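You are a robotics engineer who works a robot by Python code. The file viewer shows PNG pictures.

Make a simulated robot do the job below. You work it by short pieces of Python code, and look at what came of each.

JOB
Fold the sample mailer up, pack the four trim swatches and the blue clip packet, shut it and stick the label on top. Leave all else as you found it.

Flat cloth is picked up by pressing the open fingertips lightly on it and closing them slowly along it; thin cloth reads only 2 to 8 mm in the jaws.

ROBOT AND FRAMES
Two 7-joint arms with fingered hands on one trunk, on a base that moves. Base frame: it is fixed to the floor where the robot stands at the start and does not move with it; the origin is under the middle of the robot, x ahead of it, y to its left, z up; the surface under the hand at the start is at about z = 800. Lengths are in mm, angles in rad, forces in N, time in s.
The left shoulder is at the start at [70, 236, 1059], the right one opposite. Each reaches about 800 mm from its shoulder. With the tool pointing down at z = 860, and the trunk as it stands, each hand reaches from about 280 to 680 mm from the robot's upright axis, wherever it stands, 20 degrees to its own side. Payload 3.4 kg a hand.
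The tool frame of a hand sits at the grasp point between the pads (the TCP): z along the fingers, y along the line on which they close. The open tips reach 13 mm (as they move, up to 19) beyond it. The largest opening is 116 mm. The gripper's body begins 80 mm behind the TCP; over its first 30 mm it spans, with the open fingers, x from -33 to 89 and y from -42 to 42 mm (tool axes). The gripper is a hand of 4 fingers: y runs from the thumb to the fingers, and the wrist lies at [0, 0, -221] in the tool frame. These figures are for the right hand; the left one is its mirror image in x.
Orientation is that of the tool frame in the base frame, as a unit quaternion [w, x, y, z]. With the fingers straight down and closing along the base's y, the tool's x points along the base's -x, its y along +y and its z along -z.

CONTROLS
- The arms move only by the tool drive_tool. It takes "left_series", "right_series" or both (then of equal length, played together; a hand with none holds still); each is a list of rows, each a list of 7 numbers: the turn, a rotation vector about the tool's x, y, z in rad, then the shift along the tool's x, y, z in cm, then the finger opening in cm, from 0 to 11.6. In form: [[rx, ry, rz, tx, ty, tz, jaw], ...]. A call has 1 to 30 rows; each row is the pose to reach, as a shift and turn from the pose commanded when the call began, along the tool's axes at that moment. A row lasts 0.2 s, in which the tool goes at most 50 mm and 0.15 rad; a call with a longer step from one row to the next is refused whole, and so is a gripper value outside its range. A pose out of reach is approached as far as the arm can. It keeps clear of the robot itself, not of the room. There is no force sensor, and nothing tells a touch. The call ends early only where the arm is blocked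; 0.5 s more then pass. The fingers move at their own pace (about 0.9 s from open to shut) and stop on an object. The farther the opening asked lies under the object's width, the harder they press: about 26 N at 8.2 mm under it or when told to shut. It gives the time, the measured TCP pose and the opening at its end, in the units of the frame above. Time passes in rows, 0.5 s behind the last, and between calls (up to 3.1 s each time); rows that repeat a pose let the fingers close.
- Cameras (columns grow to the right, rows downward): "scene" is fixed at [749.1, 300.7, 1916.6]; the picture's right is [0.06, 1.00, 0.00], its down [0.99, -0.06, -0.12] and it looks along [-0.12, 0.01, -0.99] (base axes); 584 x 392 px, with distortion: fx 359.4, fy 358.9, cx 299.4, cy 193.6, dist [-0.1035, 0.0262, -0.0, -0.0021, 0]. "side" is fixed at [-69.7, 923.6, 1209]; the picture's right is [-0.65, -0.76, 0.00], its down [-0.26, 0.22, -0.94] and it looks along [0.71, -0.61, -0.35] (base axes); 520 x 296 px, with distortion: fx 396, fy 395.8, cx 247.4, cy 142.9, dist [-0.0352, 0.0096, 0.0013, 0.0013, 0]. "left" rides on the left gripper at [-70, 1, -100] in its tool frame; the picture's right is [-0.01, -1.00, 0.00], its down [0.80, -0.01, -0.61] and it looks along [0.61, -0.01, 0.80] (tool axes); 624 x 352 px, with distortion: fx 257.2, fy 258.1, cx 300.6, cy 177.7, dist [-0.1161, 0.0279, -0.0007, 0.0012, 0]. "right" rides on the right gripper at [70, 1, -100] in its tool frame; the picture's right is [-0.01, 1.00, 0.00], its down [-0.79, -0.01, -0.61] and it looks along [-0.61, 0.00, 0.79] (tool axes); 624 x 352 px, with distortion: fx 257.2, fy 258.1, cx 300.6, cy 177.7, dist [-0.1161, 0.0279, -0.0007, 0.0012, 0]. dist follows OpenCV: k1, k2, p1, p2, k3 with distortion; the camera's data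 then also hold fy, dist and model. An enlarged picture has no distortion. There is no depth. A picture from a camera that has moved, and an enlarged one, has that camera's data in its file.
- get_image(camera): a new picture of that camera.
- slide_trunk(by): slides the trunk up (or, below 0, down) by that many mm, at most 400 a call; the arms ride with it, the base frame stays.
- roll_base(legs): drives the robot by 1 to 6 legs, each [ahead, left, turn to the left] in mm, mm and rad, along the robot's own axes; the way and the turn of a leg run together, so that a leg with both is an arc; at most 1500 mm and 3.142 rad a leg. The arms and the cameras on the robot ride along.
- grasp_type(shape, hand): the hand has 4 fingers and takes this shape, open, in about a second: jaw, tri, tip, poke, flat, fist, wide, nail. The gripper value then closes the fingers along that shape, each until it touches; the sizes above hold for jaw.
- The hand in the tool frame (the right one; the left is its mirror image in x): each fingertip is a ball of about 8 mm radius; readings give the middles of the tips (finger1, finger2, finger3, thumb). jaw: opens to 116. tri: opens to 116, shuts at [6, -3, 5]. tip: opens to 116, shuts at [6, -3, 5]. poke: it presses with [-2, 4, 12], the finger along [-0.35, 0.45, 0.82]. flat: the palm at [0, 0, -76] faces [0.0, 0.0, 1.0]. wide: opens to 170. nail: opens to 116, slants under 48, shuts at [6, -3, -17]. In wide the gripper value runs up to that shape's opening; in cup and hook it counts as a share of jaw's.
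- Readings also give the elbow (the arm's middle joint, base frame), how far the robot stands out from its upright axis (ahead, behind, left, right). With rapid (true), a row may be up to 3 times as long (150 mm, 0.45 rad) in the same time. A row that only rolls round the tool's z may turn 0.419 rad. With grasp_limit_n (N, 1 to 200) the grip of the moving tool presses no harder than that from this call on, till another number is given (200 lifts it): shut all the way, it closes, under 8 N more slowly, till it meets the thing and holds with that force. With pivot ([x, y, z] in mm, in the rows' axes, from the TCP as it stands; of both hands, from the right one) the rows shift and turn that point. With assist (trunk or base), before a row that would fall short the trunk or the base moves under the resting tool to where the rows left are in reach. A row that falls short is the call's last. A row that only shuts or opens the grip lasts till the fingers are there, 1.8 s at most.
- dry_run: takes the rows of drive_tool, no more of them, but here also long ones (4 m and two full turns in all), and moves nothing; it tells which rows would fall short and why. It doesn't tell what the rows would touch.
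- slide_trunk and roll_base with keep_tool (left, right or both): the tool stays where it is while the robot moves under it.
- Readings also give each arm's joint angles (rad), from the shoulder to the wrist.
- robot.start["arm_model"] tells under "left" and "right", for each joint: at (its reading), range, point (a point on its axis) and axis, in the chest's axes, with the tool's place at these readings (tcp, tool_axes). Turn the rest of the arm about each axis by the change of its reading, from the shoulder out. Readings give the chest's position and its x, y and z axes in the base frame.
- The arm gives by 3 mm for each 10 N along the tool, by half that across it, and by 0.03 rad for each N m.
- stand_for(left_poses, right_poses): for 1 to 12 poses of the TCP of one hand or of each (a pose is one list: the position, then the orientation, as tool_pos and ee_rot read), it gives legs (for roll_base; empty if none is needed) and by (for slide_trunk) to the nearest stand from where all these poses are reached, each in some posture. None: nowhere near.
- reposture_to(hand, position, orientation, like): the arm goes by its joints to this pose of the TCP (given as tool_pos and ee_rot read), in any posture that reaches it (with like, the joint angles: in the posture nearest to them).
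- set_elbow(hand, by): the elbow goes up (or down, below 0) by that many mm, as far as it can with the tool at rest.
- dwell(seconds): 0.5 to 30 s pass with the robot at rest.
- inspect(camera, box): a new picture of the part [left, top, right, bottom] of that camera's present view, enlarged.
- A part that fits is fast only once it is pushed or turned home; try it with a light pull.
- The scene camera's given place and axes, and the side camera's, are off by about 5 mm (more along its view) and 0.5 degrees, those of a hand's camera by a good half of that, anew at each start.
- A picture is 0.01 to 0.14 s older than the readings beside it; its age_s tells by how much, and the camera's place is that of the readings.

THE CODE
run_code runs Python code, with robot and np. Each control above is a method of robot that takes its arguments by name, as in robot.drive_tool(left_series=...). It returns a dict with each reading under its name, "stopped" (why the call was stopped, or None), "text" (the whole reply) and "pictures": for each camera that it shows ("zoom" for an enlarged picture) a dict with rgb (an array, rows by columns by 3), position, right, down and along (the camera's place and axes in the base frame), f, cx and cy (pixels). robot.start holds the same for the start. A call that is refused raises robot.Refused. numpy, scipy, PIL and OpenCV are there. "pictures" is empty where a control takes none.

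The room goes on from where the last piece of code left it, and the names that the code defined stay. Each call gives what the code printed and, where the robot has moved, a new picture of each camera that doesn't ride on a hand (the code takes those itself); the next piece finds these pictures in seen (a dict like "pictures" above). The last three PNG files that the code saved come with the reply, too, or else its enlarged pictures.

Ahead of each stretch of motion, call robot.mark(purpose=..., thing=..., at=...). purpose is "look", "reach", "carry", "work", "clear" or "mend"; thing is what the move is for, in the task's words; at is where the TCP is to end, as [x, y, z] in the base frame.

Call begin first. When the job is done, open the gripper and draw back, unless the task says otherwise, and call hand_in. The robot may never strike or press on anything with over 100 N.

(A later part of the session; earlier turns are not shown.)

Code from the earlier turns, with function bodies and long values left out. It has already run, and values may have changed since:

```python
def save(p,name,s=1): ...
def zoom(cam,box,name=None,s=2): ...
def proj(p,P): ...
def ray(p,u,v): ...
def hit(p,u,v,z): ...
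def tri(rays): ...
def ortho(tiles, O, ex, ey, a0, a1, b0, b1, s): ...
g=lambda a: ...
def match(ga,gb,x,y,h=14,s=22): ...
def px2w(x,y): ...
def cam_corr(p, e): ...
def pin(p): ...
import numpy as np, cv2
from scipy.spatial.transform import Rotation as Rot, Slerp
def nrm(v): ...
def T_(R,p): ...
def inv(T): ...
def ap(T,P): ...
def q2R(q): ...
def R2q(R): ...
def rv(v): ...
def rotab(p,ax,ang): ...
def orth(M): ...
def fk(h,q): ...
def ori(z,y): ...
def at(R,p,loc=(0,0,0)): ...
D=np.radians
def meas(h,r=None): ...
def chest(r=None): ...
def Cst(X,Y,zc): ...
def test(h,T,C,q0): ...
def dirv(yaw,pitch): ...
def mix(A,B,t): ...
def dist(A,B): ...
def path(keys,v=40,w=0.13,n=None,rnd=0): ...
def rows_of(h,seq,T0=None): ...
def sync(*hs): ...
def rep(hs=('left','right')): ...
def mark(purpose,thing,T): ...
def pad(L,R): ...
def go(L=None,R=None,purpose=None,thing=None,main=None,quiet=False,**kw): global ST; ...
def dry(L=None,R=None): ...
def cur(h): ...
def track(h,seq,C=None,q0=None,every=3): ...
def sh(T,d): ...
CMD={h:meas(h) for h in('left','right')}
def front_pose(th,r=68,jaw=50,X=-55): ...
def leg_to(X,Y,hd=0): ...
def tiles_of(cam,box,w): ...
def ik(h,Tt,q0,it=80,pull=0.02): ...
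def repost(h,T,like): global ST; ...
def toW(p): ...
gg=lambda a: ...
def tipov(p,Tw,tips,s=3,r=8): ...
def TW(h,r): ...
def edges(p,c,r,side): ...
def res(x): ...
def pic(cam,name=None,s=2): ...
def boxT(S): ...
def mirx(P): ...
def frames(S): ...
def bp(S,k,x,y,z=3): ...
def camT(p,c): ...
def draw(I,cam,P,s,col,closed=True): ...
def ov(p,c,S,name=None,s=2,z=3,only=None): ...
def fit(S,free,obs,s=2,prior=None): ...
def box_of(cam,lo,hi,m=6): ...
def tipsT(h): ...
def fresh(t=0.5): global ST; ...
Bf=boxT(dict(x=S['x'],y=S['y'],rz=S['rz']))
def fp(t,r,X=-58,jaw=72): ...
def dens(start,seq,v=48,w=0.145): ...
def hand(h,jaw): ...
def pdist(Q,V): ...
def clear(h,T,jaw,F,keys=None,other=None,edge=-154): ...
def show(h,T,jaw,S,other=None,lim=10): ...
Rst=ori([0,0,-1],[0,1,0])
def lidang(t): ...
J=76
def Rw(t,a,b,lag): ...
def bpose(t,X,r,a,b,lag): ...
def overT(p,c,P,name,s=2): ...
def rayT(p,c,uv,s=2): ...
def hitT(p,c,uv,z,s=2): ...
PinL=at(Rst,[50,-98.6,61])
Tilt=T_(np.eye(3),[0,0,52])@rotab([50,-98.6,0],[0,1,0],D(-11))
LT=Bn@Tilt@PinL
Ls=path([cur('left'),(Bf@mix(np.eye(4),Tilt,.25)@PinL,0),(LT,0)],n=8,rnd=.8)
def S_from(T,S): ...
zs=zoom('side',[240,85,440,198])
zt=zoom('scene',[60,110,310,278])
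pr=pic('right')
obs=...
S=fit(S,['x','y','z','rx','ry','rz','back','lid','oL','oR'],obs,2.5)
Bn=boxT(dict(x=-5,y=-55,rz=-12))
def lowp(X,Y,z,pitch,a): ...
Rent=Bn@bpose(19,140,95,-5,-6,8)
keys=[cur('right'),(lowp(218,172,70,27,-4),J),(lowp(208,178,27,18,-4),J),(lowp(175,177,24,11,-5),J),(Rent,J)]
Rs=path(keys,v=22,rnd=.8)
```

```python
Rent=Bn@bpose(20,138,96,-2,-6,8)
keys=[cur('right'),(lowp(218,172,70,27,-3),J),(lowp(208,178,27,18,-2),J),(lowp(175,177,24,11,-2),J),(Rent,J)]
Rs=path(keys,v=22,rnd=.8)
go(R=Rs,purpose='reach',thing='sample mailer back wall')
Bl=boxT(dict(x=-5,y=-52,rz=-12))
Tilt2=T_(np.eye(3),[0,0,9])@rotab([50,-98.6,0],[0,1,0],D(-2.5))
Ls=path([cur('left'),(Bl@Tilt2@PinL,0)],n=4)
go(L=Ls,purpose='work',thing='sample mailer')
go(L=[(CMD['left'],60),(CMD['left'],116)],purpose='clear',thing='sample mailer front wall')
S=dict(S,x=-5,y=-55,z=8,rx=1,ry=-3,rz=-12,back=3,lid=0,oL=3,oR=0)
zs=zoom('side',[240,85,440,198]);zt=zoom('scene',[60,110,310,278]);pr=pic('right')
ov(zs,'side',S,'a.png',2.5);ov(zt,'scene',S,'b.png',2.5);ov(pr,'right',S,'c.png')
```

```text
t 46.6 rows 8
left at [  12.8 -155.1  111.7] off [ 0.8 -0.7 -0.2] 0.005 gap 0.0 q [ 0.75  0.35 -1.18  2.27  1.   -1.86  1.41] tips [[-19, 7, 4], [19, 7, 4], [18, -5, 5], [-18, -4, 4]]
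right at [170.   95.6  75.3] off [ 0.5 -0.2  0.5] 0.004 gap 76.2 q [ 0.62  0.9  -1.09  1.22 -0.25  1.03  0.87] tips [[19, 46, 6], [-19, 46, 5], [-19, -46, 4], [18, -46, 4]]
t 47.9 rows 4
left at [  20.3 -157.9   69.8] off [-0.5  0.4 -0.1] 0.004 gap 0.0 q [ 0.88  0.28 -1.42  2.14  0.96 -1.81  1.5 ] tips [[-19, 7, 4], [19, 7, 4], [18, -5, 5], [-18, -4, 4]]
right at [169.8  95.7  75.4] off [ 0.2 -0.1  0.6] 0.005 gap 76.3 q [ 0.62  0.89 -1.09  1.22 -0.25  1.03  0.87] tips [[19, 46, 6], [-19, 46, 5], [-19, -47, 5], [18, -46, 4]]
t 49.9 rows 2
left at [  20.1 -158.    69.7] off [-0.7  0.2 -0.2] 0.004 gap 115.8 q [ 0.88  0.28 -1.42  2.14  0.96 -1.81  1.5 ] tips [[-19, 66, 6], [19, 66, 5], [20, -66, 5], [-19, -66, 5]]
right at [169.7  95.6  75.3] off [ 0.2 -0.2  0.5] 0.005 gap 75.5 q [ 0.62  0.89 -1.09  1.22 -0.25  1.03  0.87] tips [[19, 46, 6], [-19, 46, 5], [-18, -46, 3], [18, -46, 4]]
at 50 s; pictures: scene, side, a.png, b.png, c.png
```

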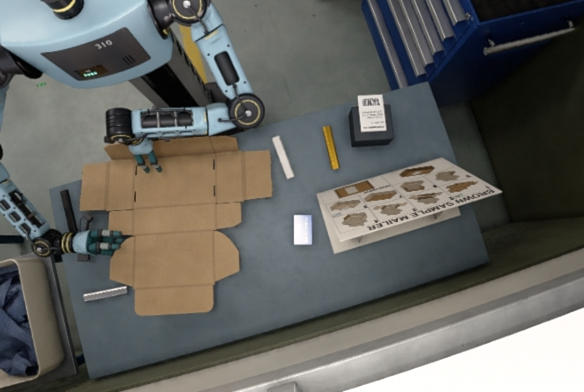

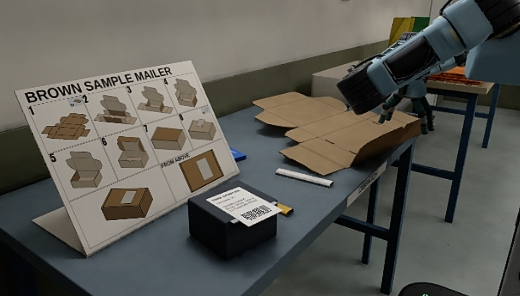

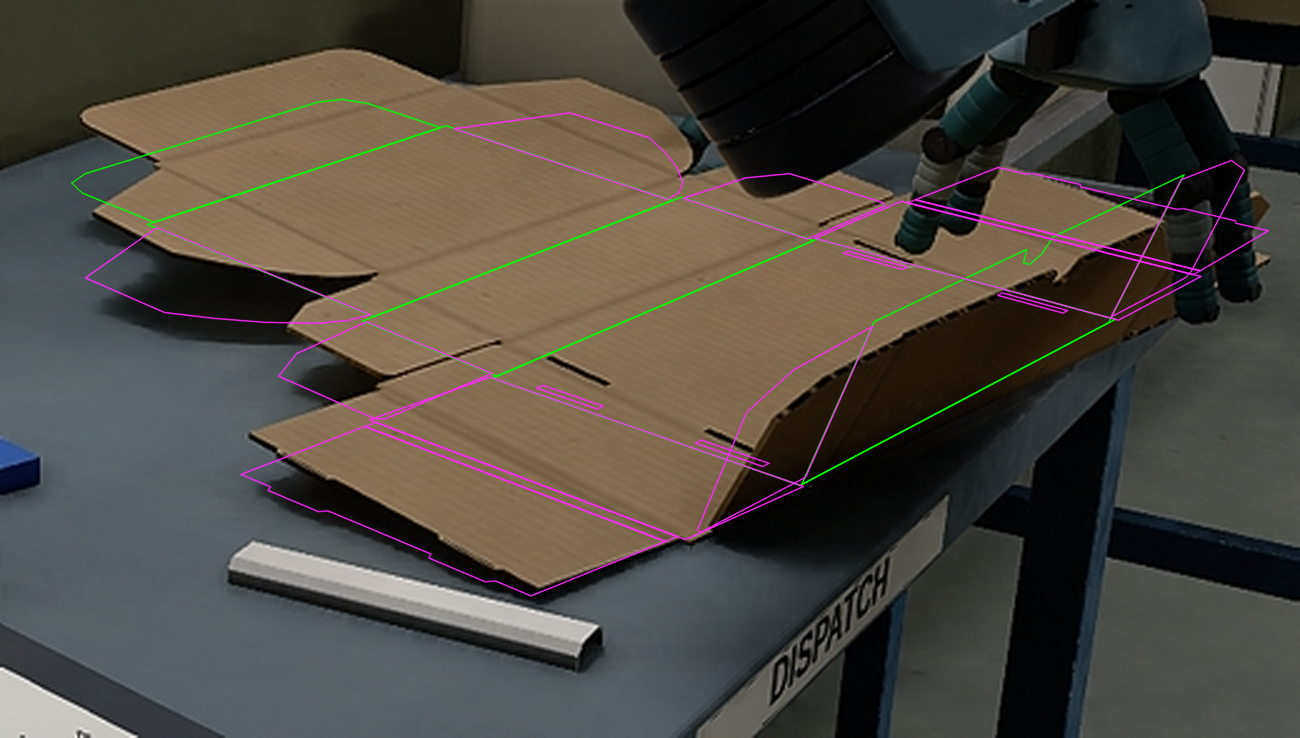

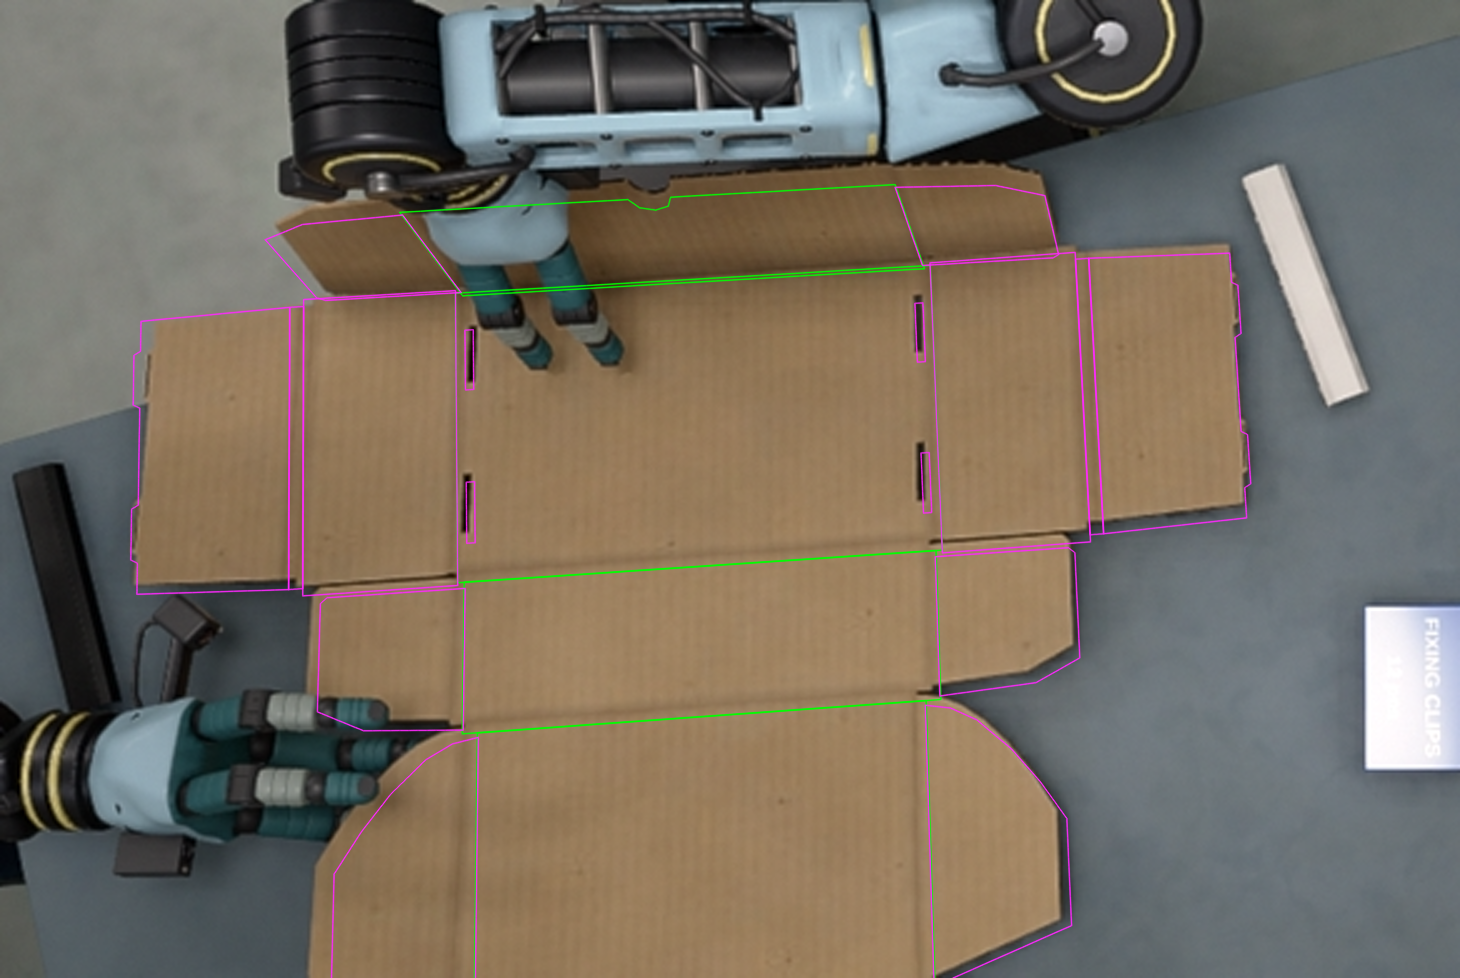

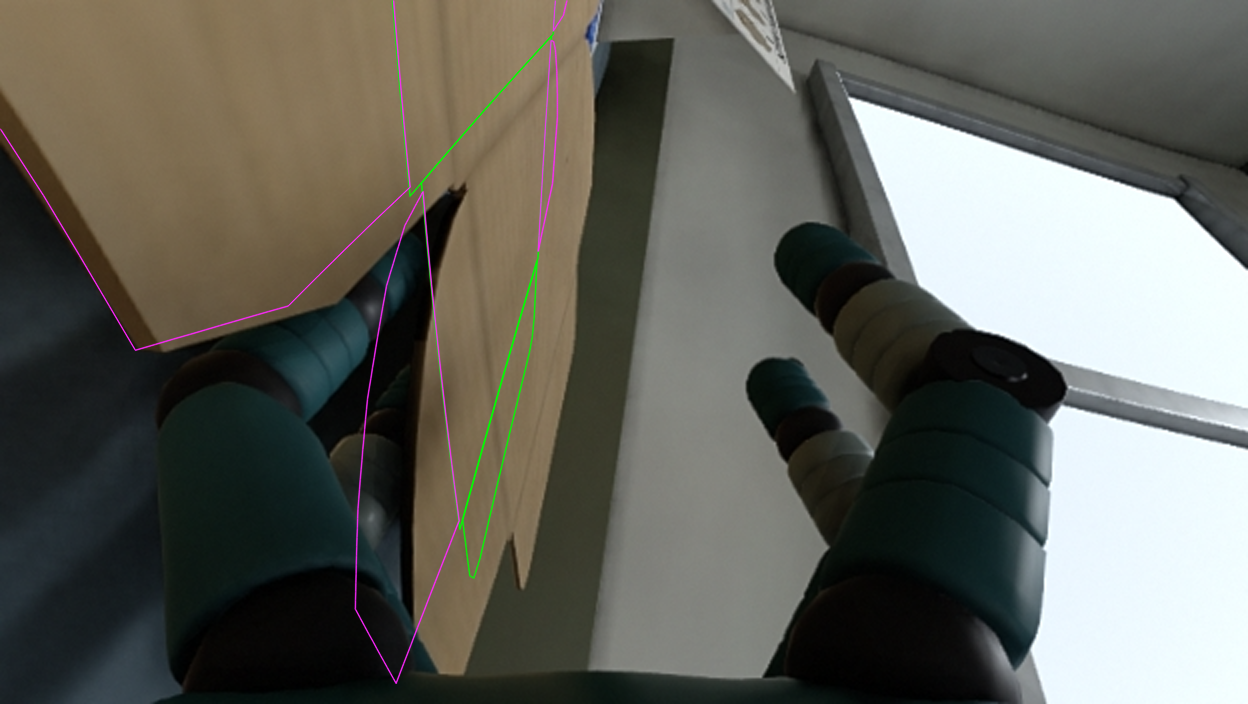

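```python
zs=zoom('side',[240,85,440,198]);zt=zoom('scene',[60,110,310,278]);pl=pic('left')
S=dict(S,x=-5,y=-58,z=14,rx=8,ry=0,rz=-12,back=0,lid=-3,oL=0,oR=0)
ov(zs,'side',S,'a.png',2.5);ov(zt,'scene',S,'b.png',2.5);ov(pl,'left',S,'c.png')
```

```text
at 50 s; pictures: a.png, b.png, c.png
```

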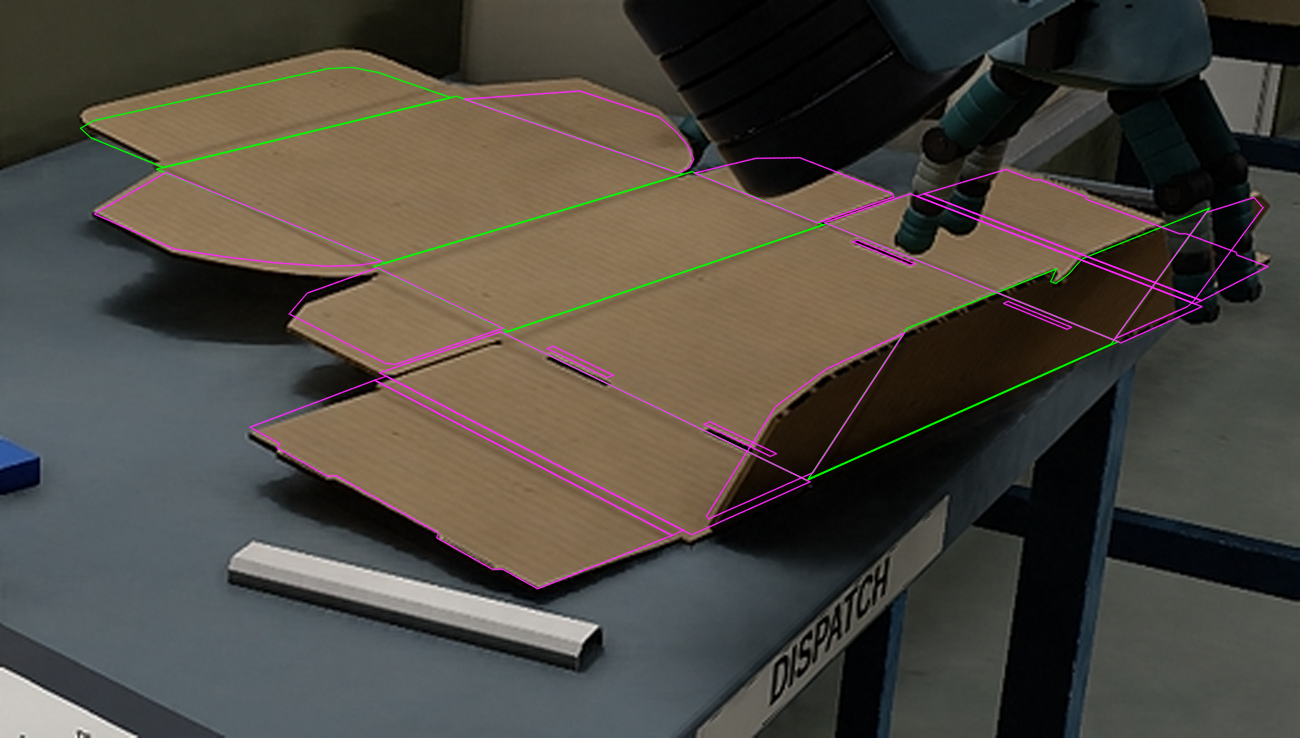

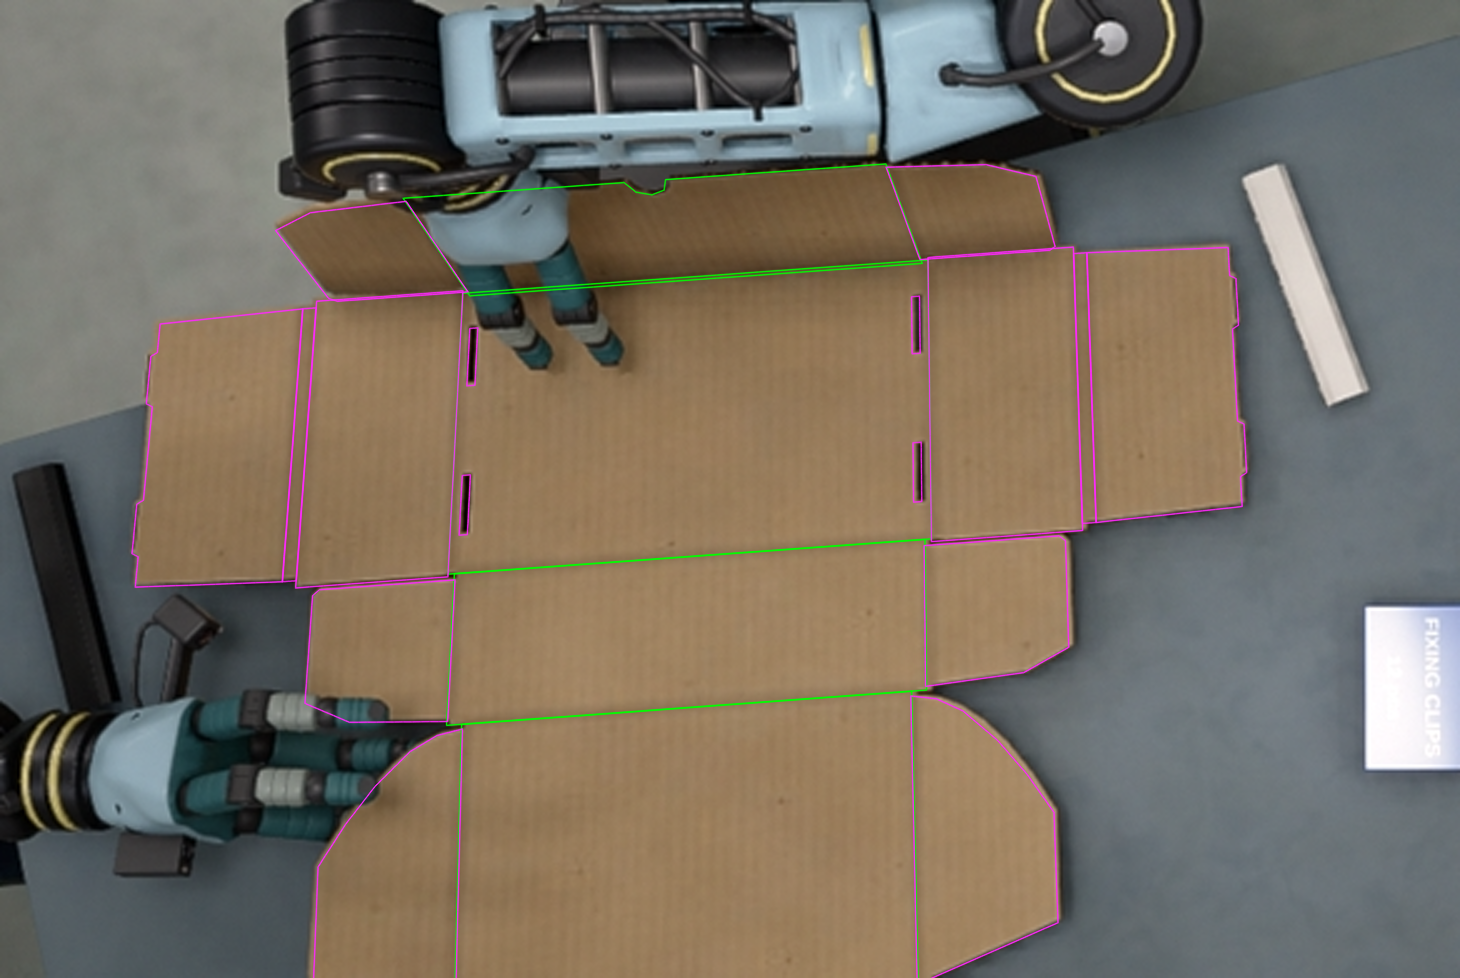

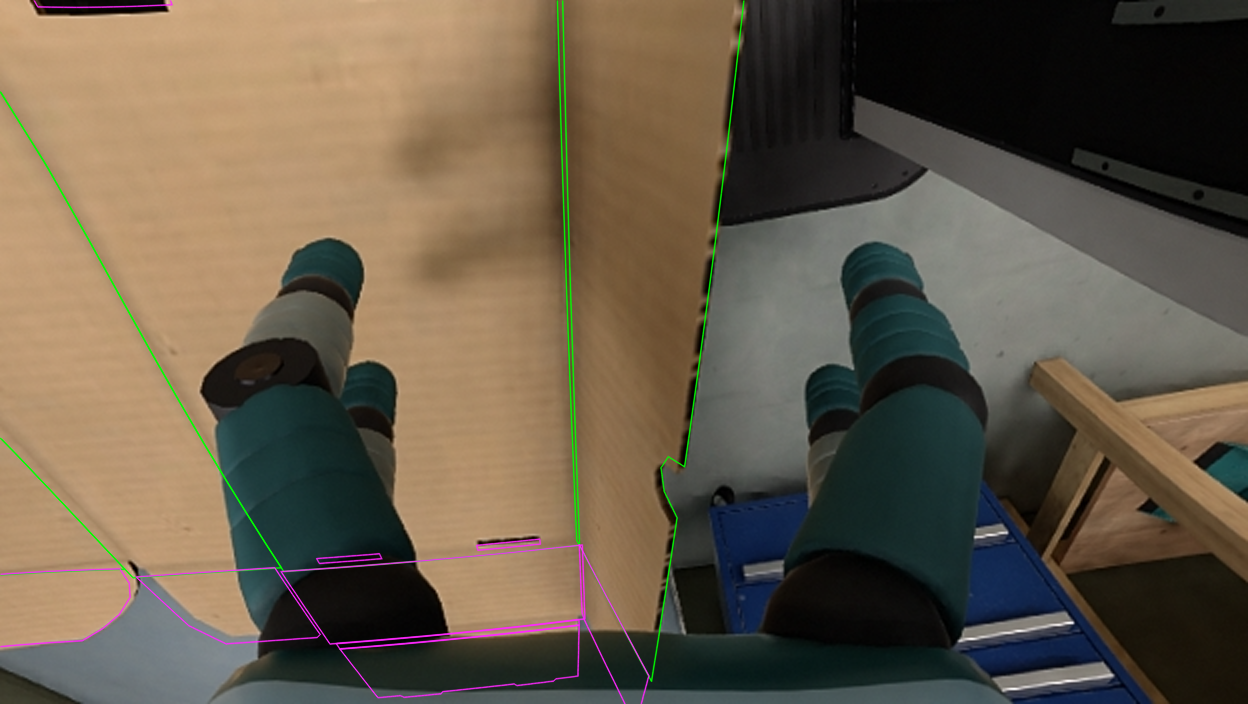

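```python
Bn=boxT(dict(x=-5,y=-57.5,rz=-12))
Rst3=rv([D(-2.5),0,0])@Rst;print(Rst3.round(2))
HsL=at(Rst3,[60,-5,-2],[0,66,5]);print(HsL[:3,3],ap(HsL,[0,-66,5]))
Ls=path([cur('left'),(Bn@sh(HsL,[-3,-6,38]),116),(Bn@sh(HsL,[0,0,20]),116,12),(Bn@HsL,116,7)],v=15)
dry(L=Ls)
go(L=Ls,purpose='work',thing='sample mailer floor')
S=dict(x=-5,y=-57.5,rz=-12,front=85,back=20)
zs=zoom('side',[240,70,440,183]);zt=zoom('scene',[60,110,310,278]);pl=pic('left')
ov(zs,'side',S,'a.png',2.5);ov(zt,'scene',S,'b.png',2.5);ov(pl,'left',S,'c.png')
```

```text
[[-1.    0.    0.  ]
 [ 0.    1.   -0.04]
 [ 0.   -0.04 -1.  ]]
[ 60.         -70.71908569   5.87412067] [  60.         -136.87436525    3.75775913]
every row is in reach
left fingertips at the last pose, as now bent (base frame): [[542.0, -156.0, 799.0], [542.0, -118.0, 799.0], [410.0, -120.0, 806.0], [410.0, -158.0, 805.0]]
t 51.9 rows 7
left at [  39.  -139.9   11.9] off [ 0.1 -0.7  6. ] 0.037 gap 115.4 q [ 0.9   0.2  -1.54  1.9   0.92 -1.67  1.44] tips [[-20, 68, 4], [19, 67, 3], [20, -65, 5], [-19, -66, 5]]
right at [169.7  94.9  73.7] off [ 0.1 -0.9 -1.1] 0.005 gap 66.0 q [ 0.62  0.89 -1.09  1.21 -0.25  1.03  0.87] tips [[19, 36, 5], [-19, 36, 5], [-18, -40, 5], [19, -44, 4]]
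at 52 s; pictures: scene, side, a.png, b.png, c.png
```

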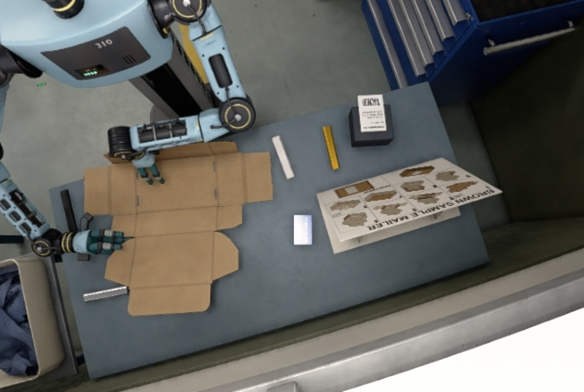

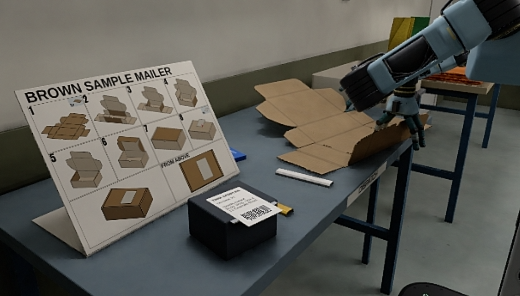

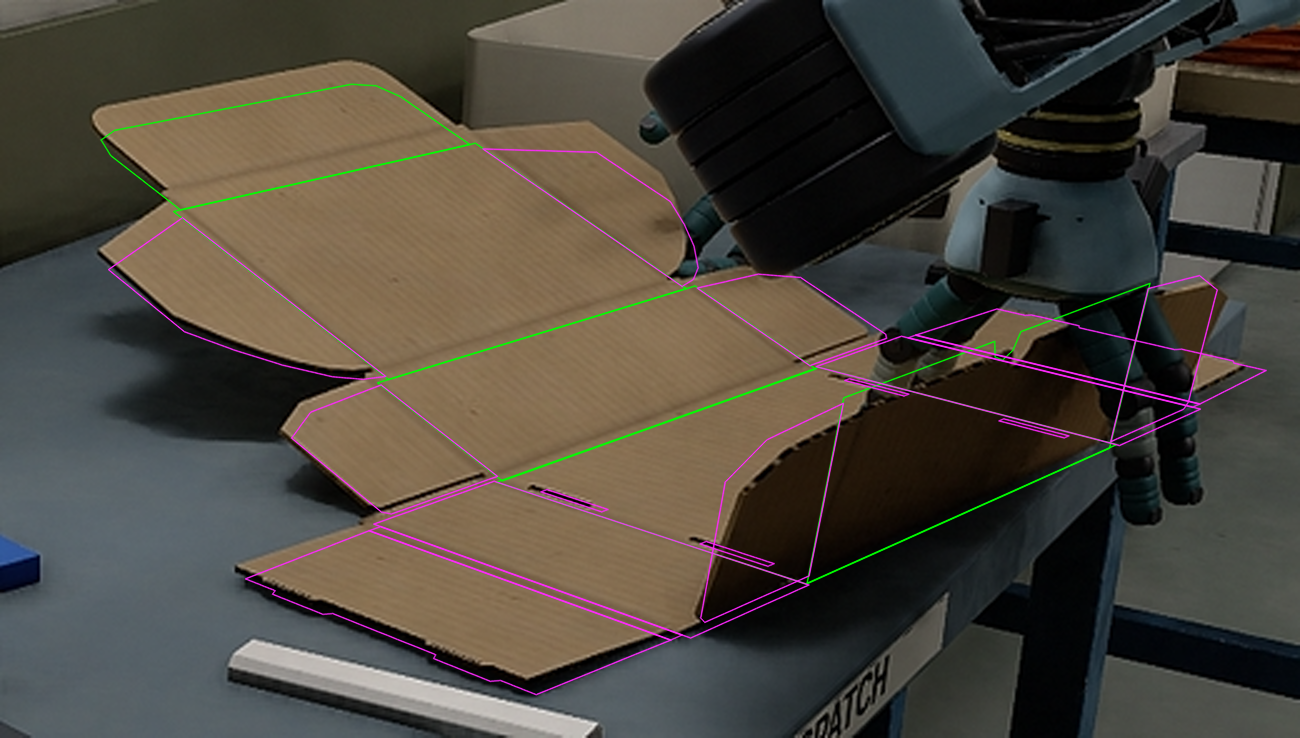

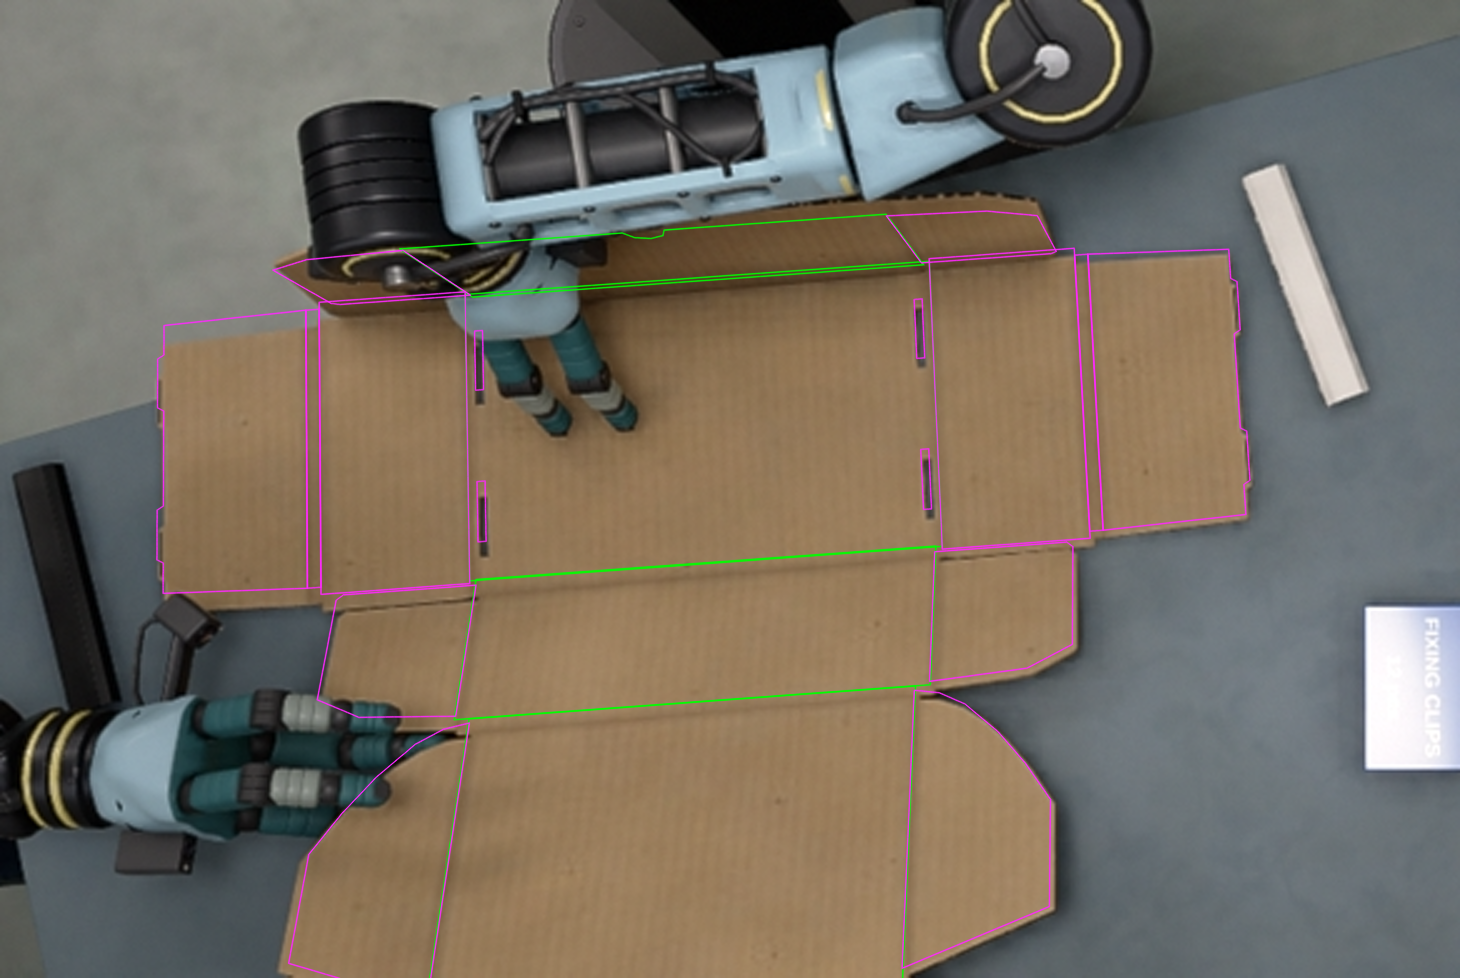

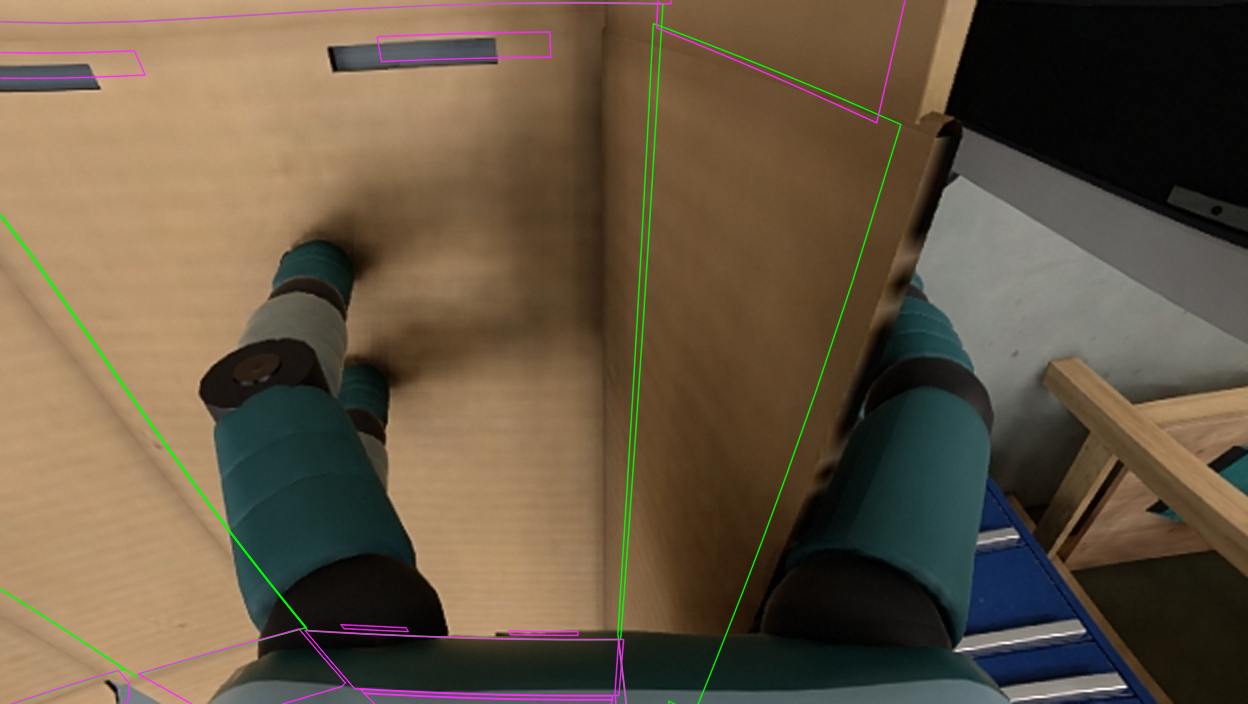

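```python
obs=[(zt,'scene','base',(-124,-26,3),(921,366)),(zt,'scene','base',(-124,60,3),(930,518)),(zt,'scene','base',(124,-26,3),(480,404)),(zt,'scene','base',(124,60,3),(484,556)),(zt,'scene','iL',(-301.5,-76,3),(1228,253)),(zt,'scene','iR',(301.5,-76,3),(166,345)),
(zs,'side','base',(-124,60,3),(530,487)),(zs,'side','back',(-128,164.5,3),(366,378)),(zs,'side','lid',(-120,323.5,3),(162,190)),(zs,'side','lid',(120,323.5,3),(463,124)),(zs,'side','dR',(193.5,291,3),(589,122)),(zs,'side','efL',(-204.5,-147,3),(738,492))]
S=fit(S,['x','y','rz','back','lid','dR','front'],obs,2.5)
Bn=boxT(dict(x=S['x'],y=S['y'],rz=S['rz']))
J=84
tab=np.array([[24,134,91,-2,-3,6],[33,125,86,1,3,4],[42,119,80,5,7,4],[52,116,75,8,11,6],[64,114,71,10,12,9],[78,114,70,10,13,11],[92,114,69,10,13,12],[106,114,68,10,13,13],[120,114,67,8,16,18],[130,114,66,4,21,26],[138,114,66,2,23,30]])
def bw(t): return Bn@bpose(t,*[np.interp(t,tab[:,0],tab[:,i]) for i in range(1,6)])
for t in tab[:,0]:
    l=lidang(t);Sx=dict(S,back=t,lid=l,tuck=l*.25,dR=0);print(t,ap(bw(t),[0,0,-221]).round(),show('right',bw(t),J,Sx,('left',meas('left'),116),4))
print(ap(inv(frames(S)['back']),tipsT('right')).round())
```

```text
{'x': -4.8, 'y': -50.2, 'rz': -11.2, 'back': 21.6, 'lid': 1.9, 'dR': 7.5, 'front': 75.3} res [ 1.  1.  1.  0.  1.  1.  2.  1.  1.  1. -2. -0.  1.  1. -1. -1.  2.  1.  1. -0. -0. -0.  1. -2.]
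24 [377.  36.  91.]  ebR:c-5 3 ebR:c-4 3 ebR:c-3 4 dR:c-0 -0 dR:c-1 -0 dR:b-4 2
33 [373.  39.  86.]  back:c-0 0 back:c-1 3 lid:c-0 1 lid:b-0 3 ebR:c-p 1 ebR:c-0 1 ebR:c-1 2 dR:b-p -0 dR:c-0 -0 dR:c-1 1
42 [367.  44.  92.]  back:c-0 -0 back:c-1 1 lid:c-0 0 lid:b-0 2 ebR:c-p 1 ebR:c-1 1 ebR:c-p 2 dR:b-p -0 dR:b-p 1 dR:c-0 1
52 [362.  47. 101.]  back:c-0 -0 back:c-1 2 lid:c-0 3 lid:b-0 4 ebR:c-1 2 ebR:c-p 2 ebR:c-p 4 dR:b-p 1 dR:b-p 4
64 [355.  33. 120.]  back:c-0 -0 back:c-1 2 ebR:c-p 2 ebR:c-1 3 dR:b-p 2 dR:b-p 3
78 [349.   8. 133.]  back:c-0 -0 back:c-1 2 ebR:c-p 2 ebR:c-1 3 dR:block 2 dR:b-p 4
92 [343. -24. 140.]  back:c-0 -0 back:c-1 2 ebR:c-p 2 ebR:c-1 3 dR:block 2
106 [336. -57. 138.]  back:c-0 -0 back:c-1 2 ebR:c-p 2 ebR:c-1 3 dR:block 1
120 [333. -73. 132.]  back:c-0 -0 back:c-1 3 ebR:c-1 3 dR:block 3
130 [332. -69. 131.]  back:c-0 -0 back:c-1 3 dR:block 3
138 [330. -75. 130.]  back:c-0 -0 back:c-1 4 lid:b-0 4 iR:cam 3 dR:b-p 4 dR:block 4
[[133. 184.  71.]
 [136. 221.  65.]
 [143. 208.  -9.]
 [142. 170.  -7.]]
at 52 s; pictures: none, as the robot has not moved
```

```python
Rs=dens(cur('right'),[(bw(t),J) for t in(24,30,36,43,50,57,64,71)])
Ls=[(sh(CMD['left'],[0,0,-2.5]),116),(sh(CMD['left'],[0,0,-5]),116)]
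go(L=Ls,R=Rs,purpose='work',thing='sample mailer back wall',main='right')
S.update(back=70,dR=0,lid=0)
zs=zoom('side',[230,20,450,180]);zt=zoom('scene',[60,110,310,278]);pr=pic('right')
ov(zs,'side',S,'a.png',2.5);ov(zt,'scene',S,'b.png',2.5);ov(pr,'right',S,'c.png')
```

```text
t 54.6 rows 9
left at [  40.2 -137.7   10. ] off [1.2 1.5 9.1] 0.06 gap 115.4 q [ 0.9   0.2  -1.56  1.91  0.89 -1.66  1.46] tips [[-19, 67, 4], [19, 67, 4], [20, -65, 5], [-19, -66, 5]]
right at [133.    4.3 108.2] off [ 0.5 -1.4  0.9] 0.011 gap 31.7 q [ 0.55  0.96 -0.99  1.46 -0.47  1.2   0.18] tips [[19, 16, 4], [-19, 15, 4], [-19, -21, 4], [18, -28, 4]]
at 55 s; pictures: scene, side, a.png, b.png, c.png
```

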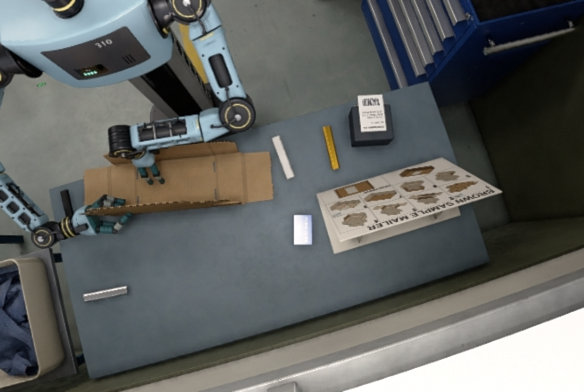

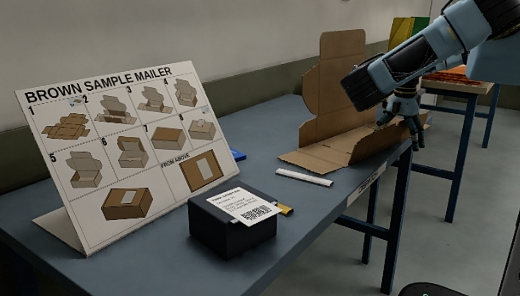

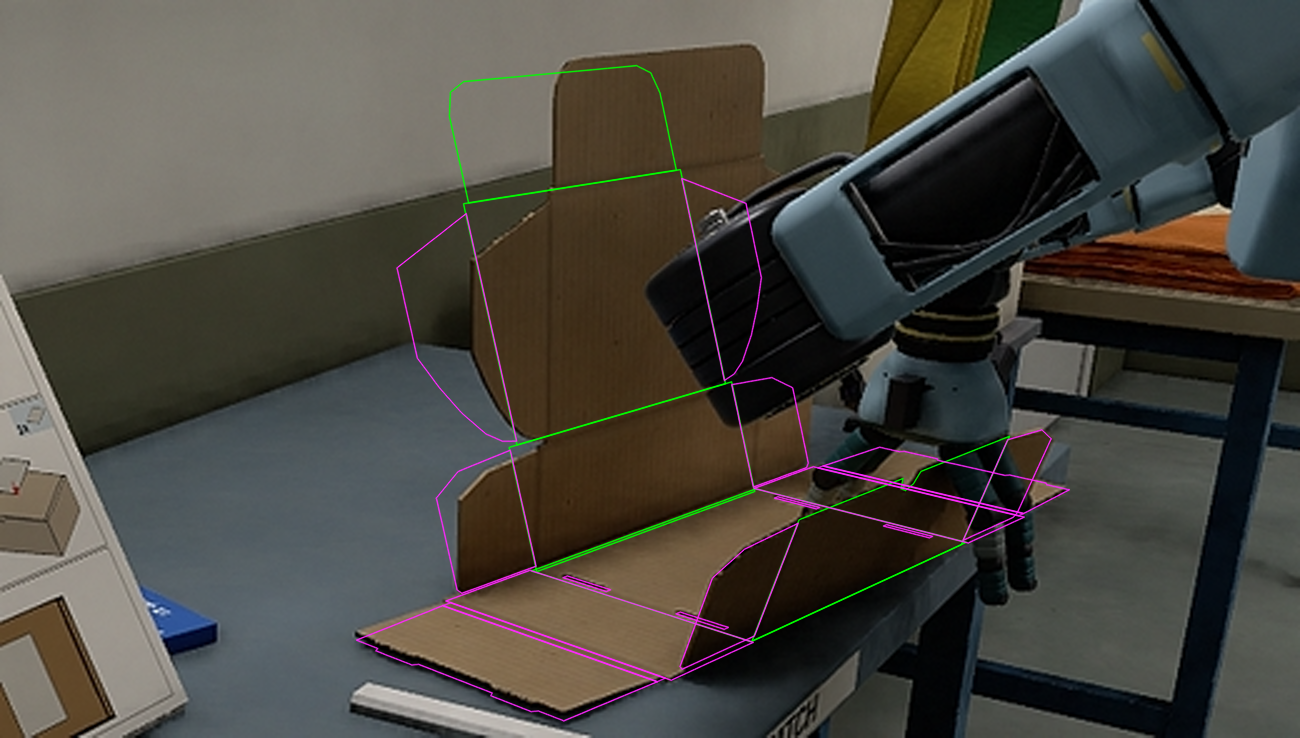

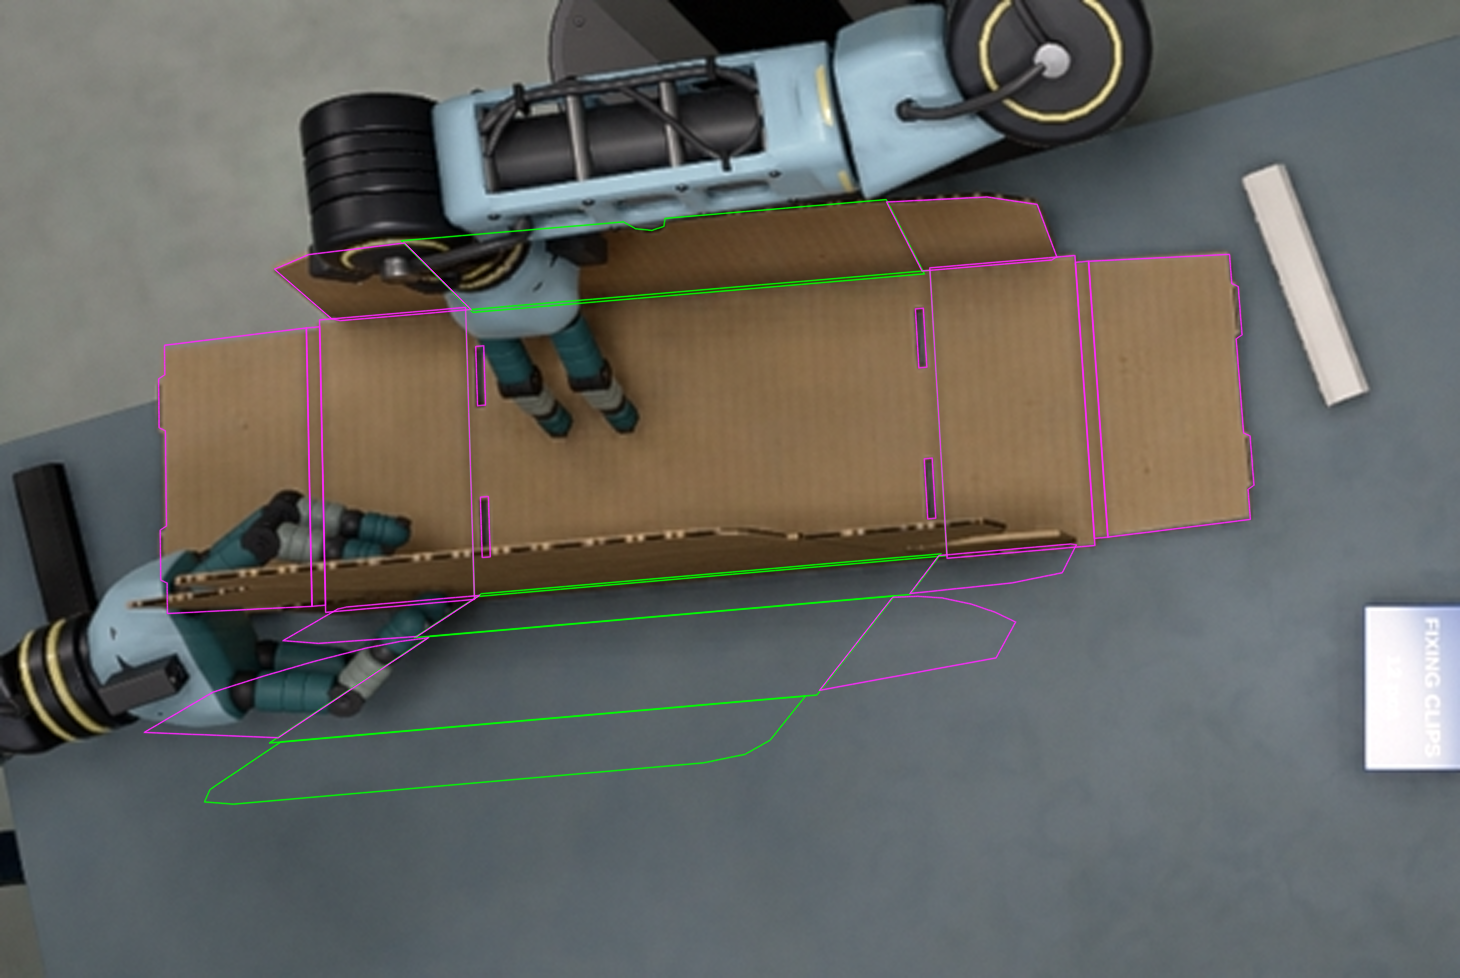

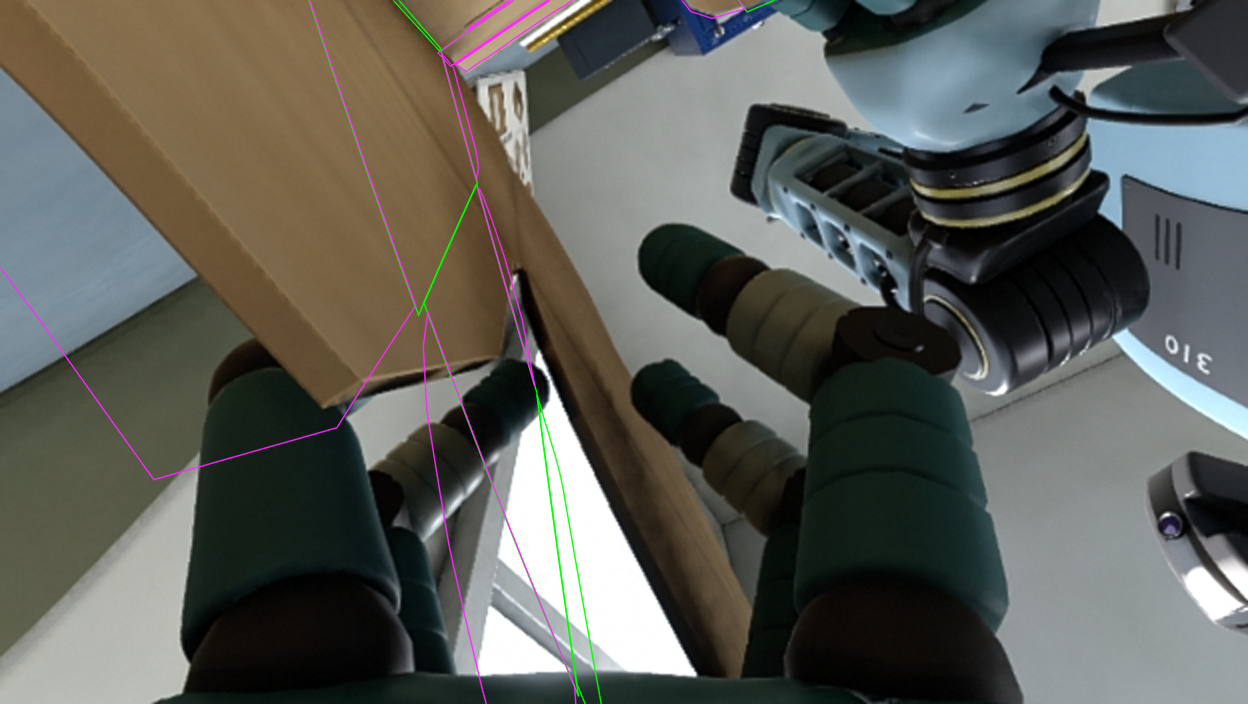

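```python
fresh()
zs=zoom('side',[230,20,450,180]);zt=zoom('scene',[20,150,200,271]);pr=pic('right')
S.update(back=90,lid=2)
ov(zs,'side',S,'a.png',2.5);ov(zt,'scene',S,'b.png',2.5);ov(pr,'right',S,'c.png')
print(ap(inv(frames(S)['back']),tipsT('right')).round())
```

```text
t 55.1
left at [  40.2 -137.4    9.9] off [1.2 1.8 9. ] 0.061 gap 115.4 q [ 0.9   0.21 -1.56  1.91  0.89 -1.66  1.46] tips [[-19, 66, 4], [19, 67, 4], [19, -65, 5], [-19, -66, 5]]
right at [133.    4.1 108.5] off [ 0.5 -1.6  1.2] 0.007 gap 33.7 q [ 0.55  0.96 -0.99  1.46 -0.47  1.2   0.18] tips [[19, 19, 4], [-19, 19, 4], [-19, -24, 4], [17, -29, 5]]
[[128. 181.  29.]
 [120. 214.  11.]
 [113. 192. -26.]
 [118. 159. -12.]]
at 55 s; pictures: scene, side, a.png, b.png, c.png
```

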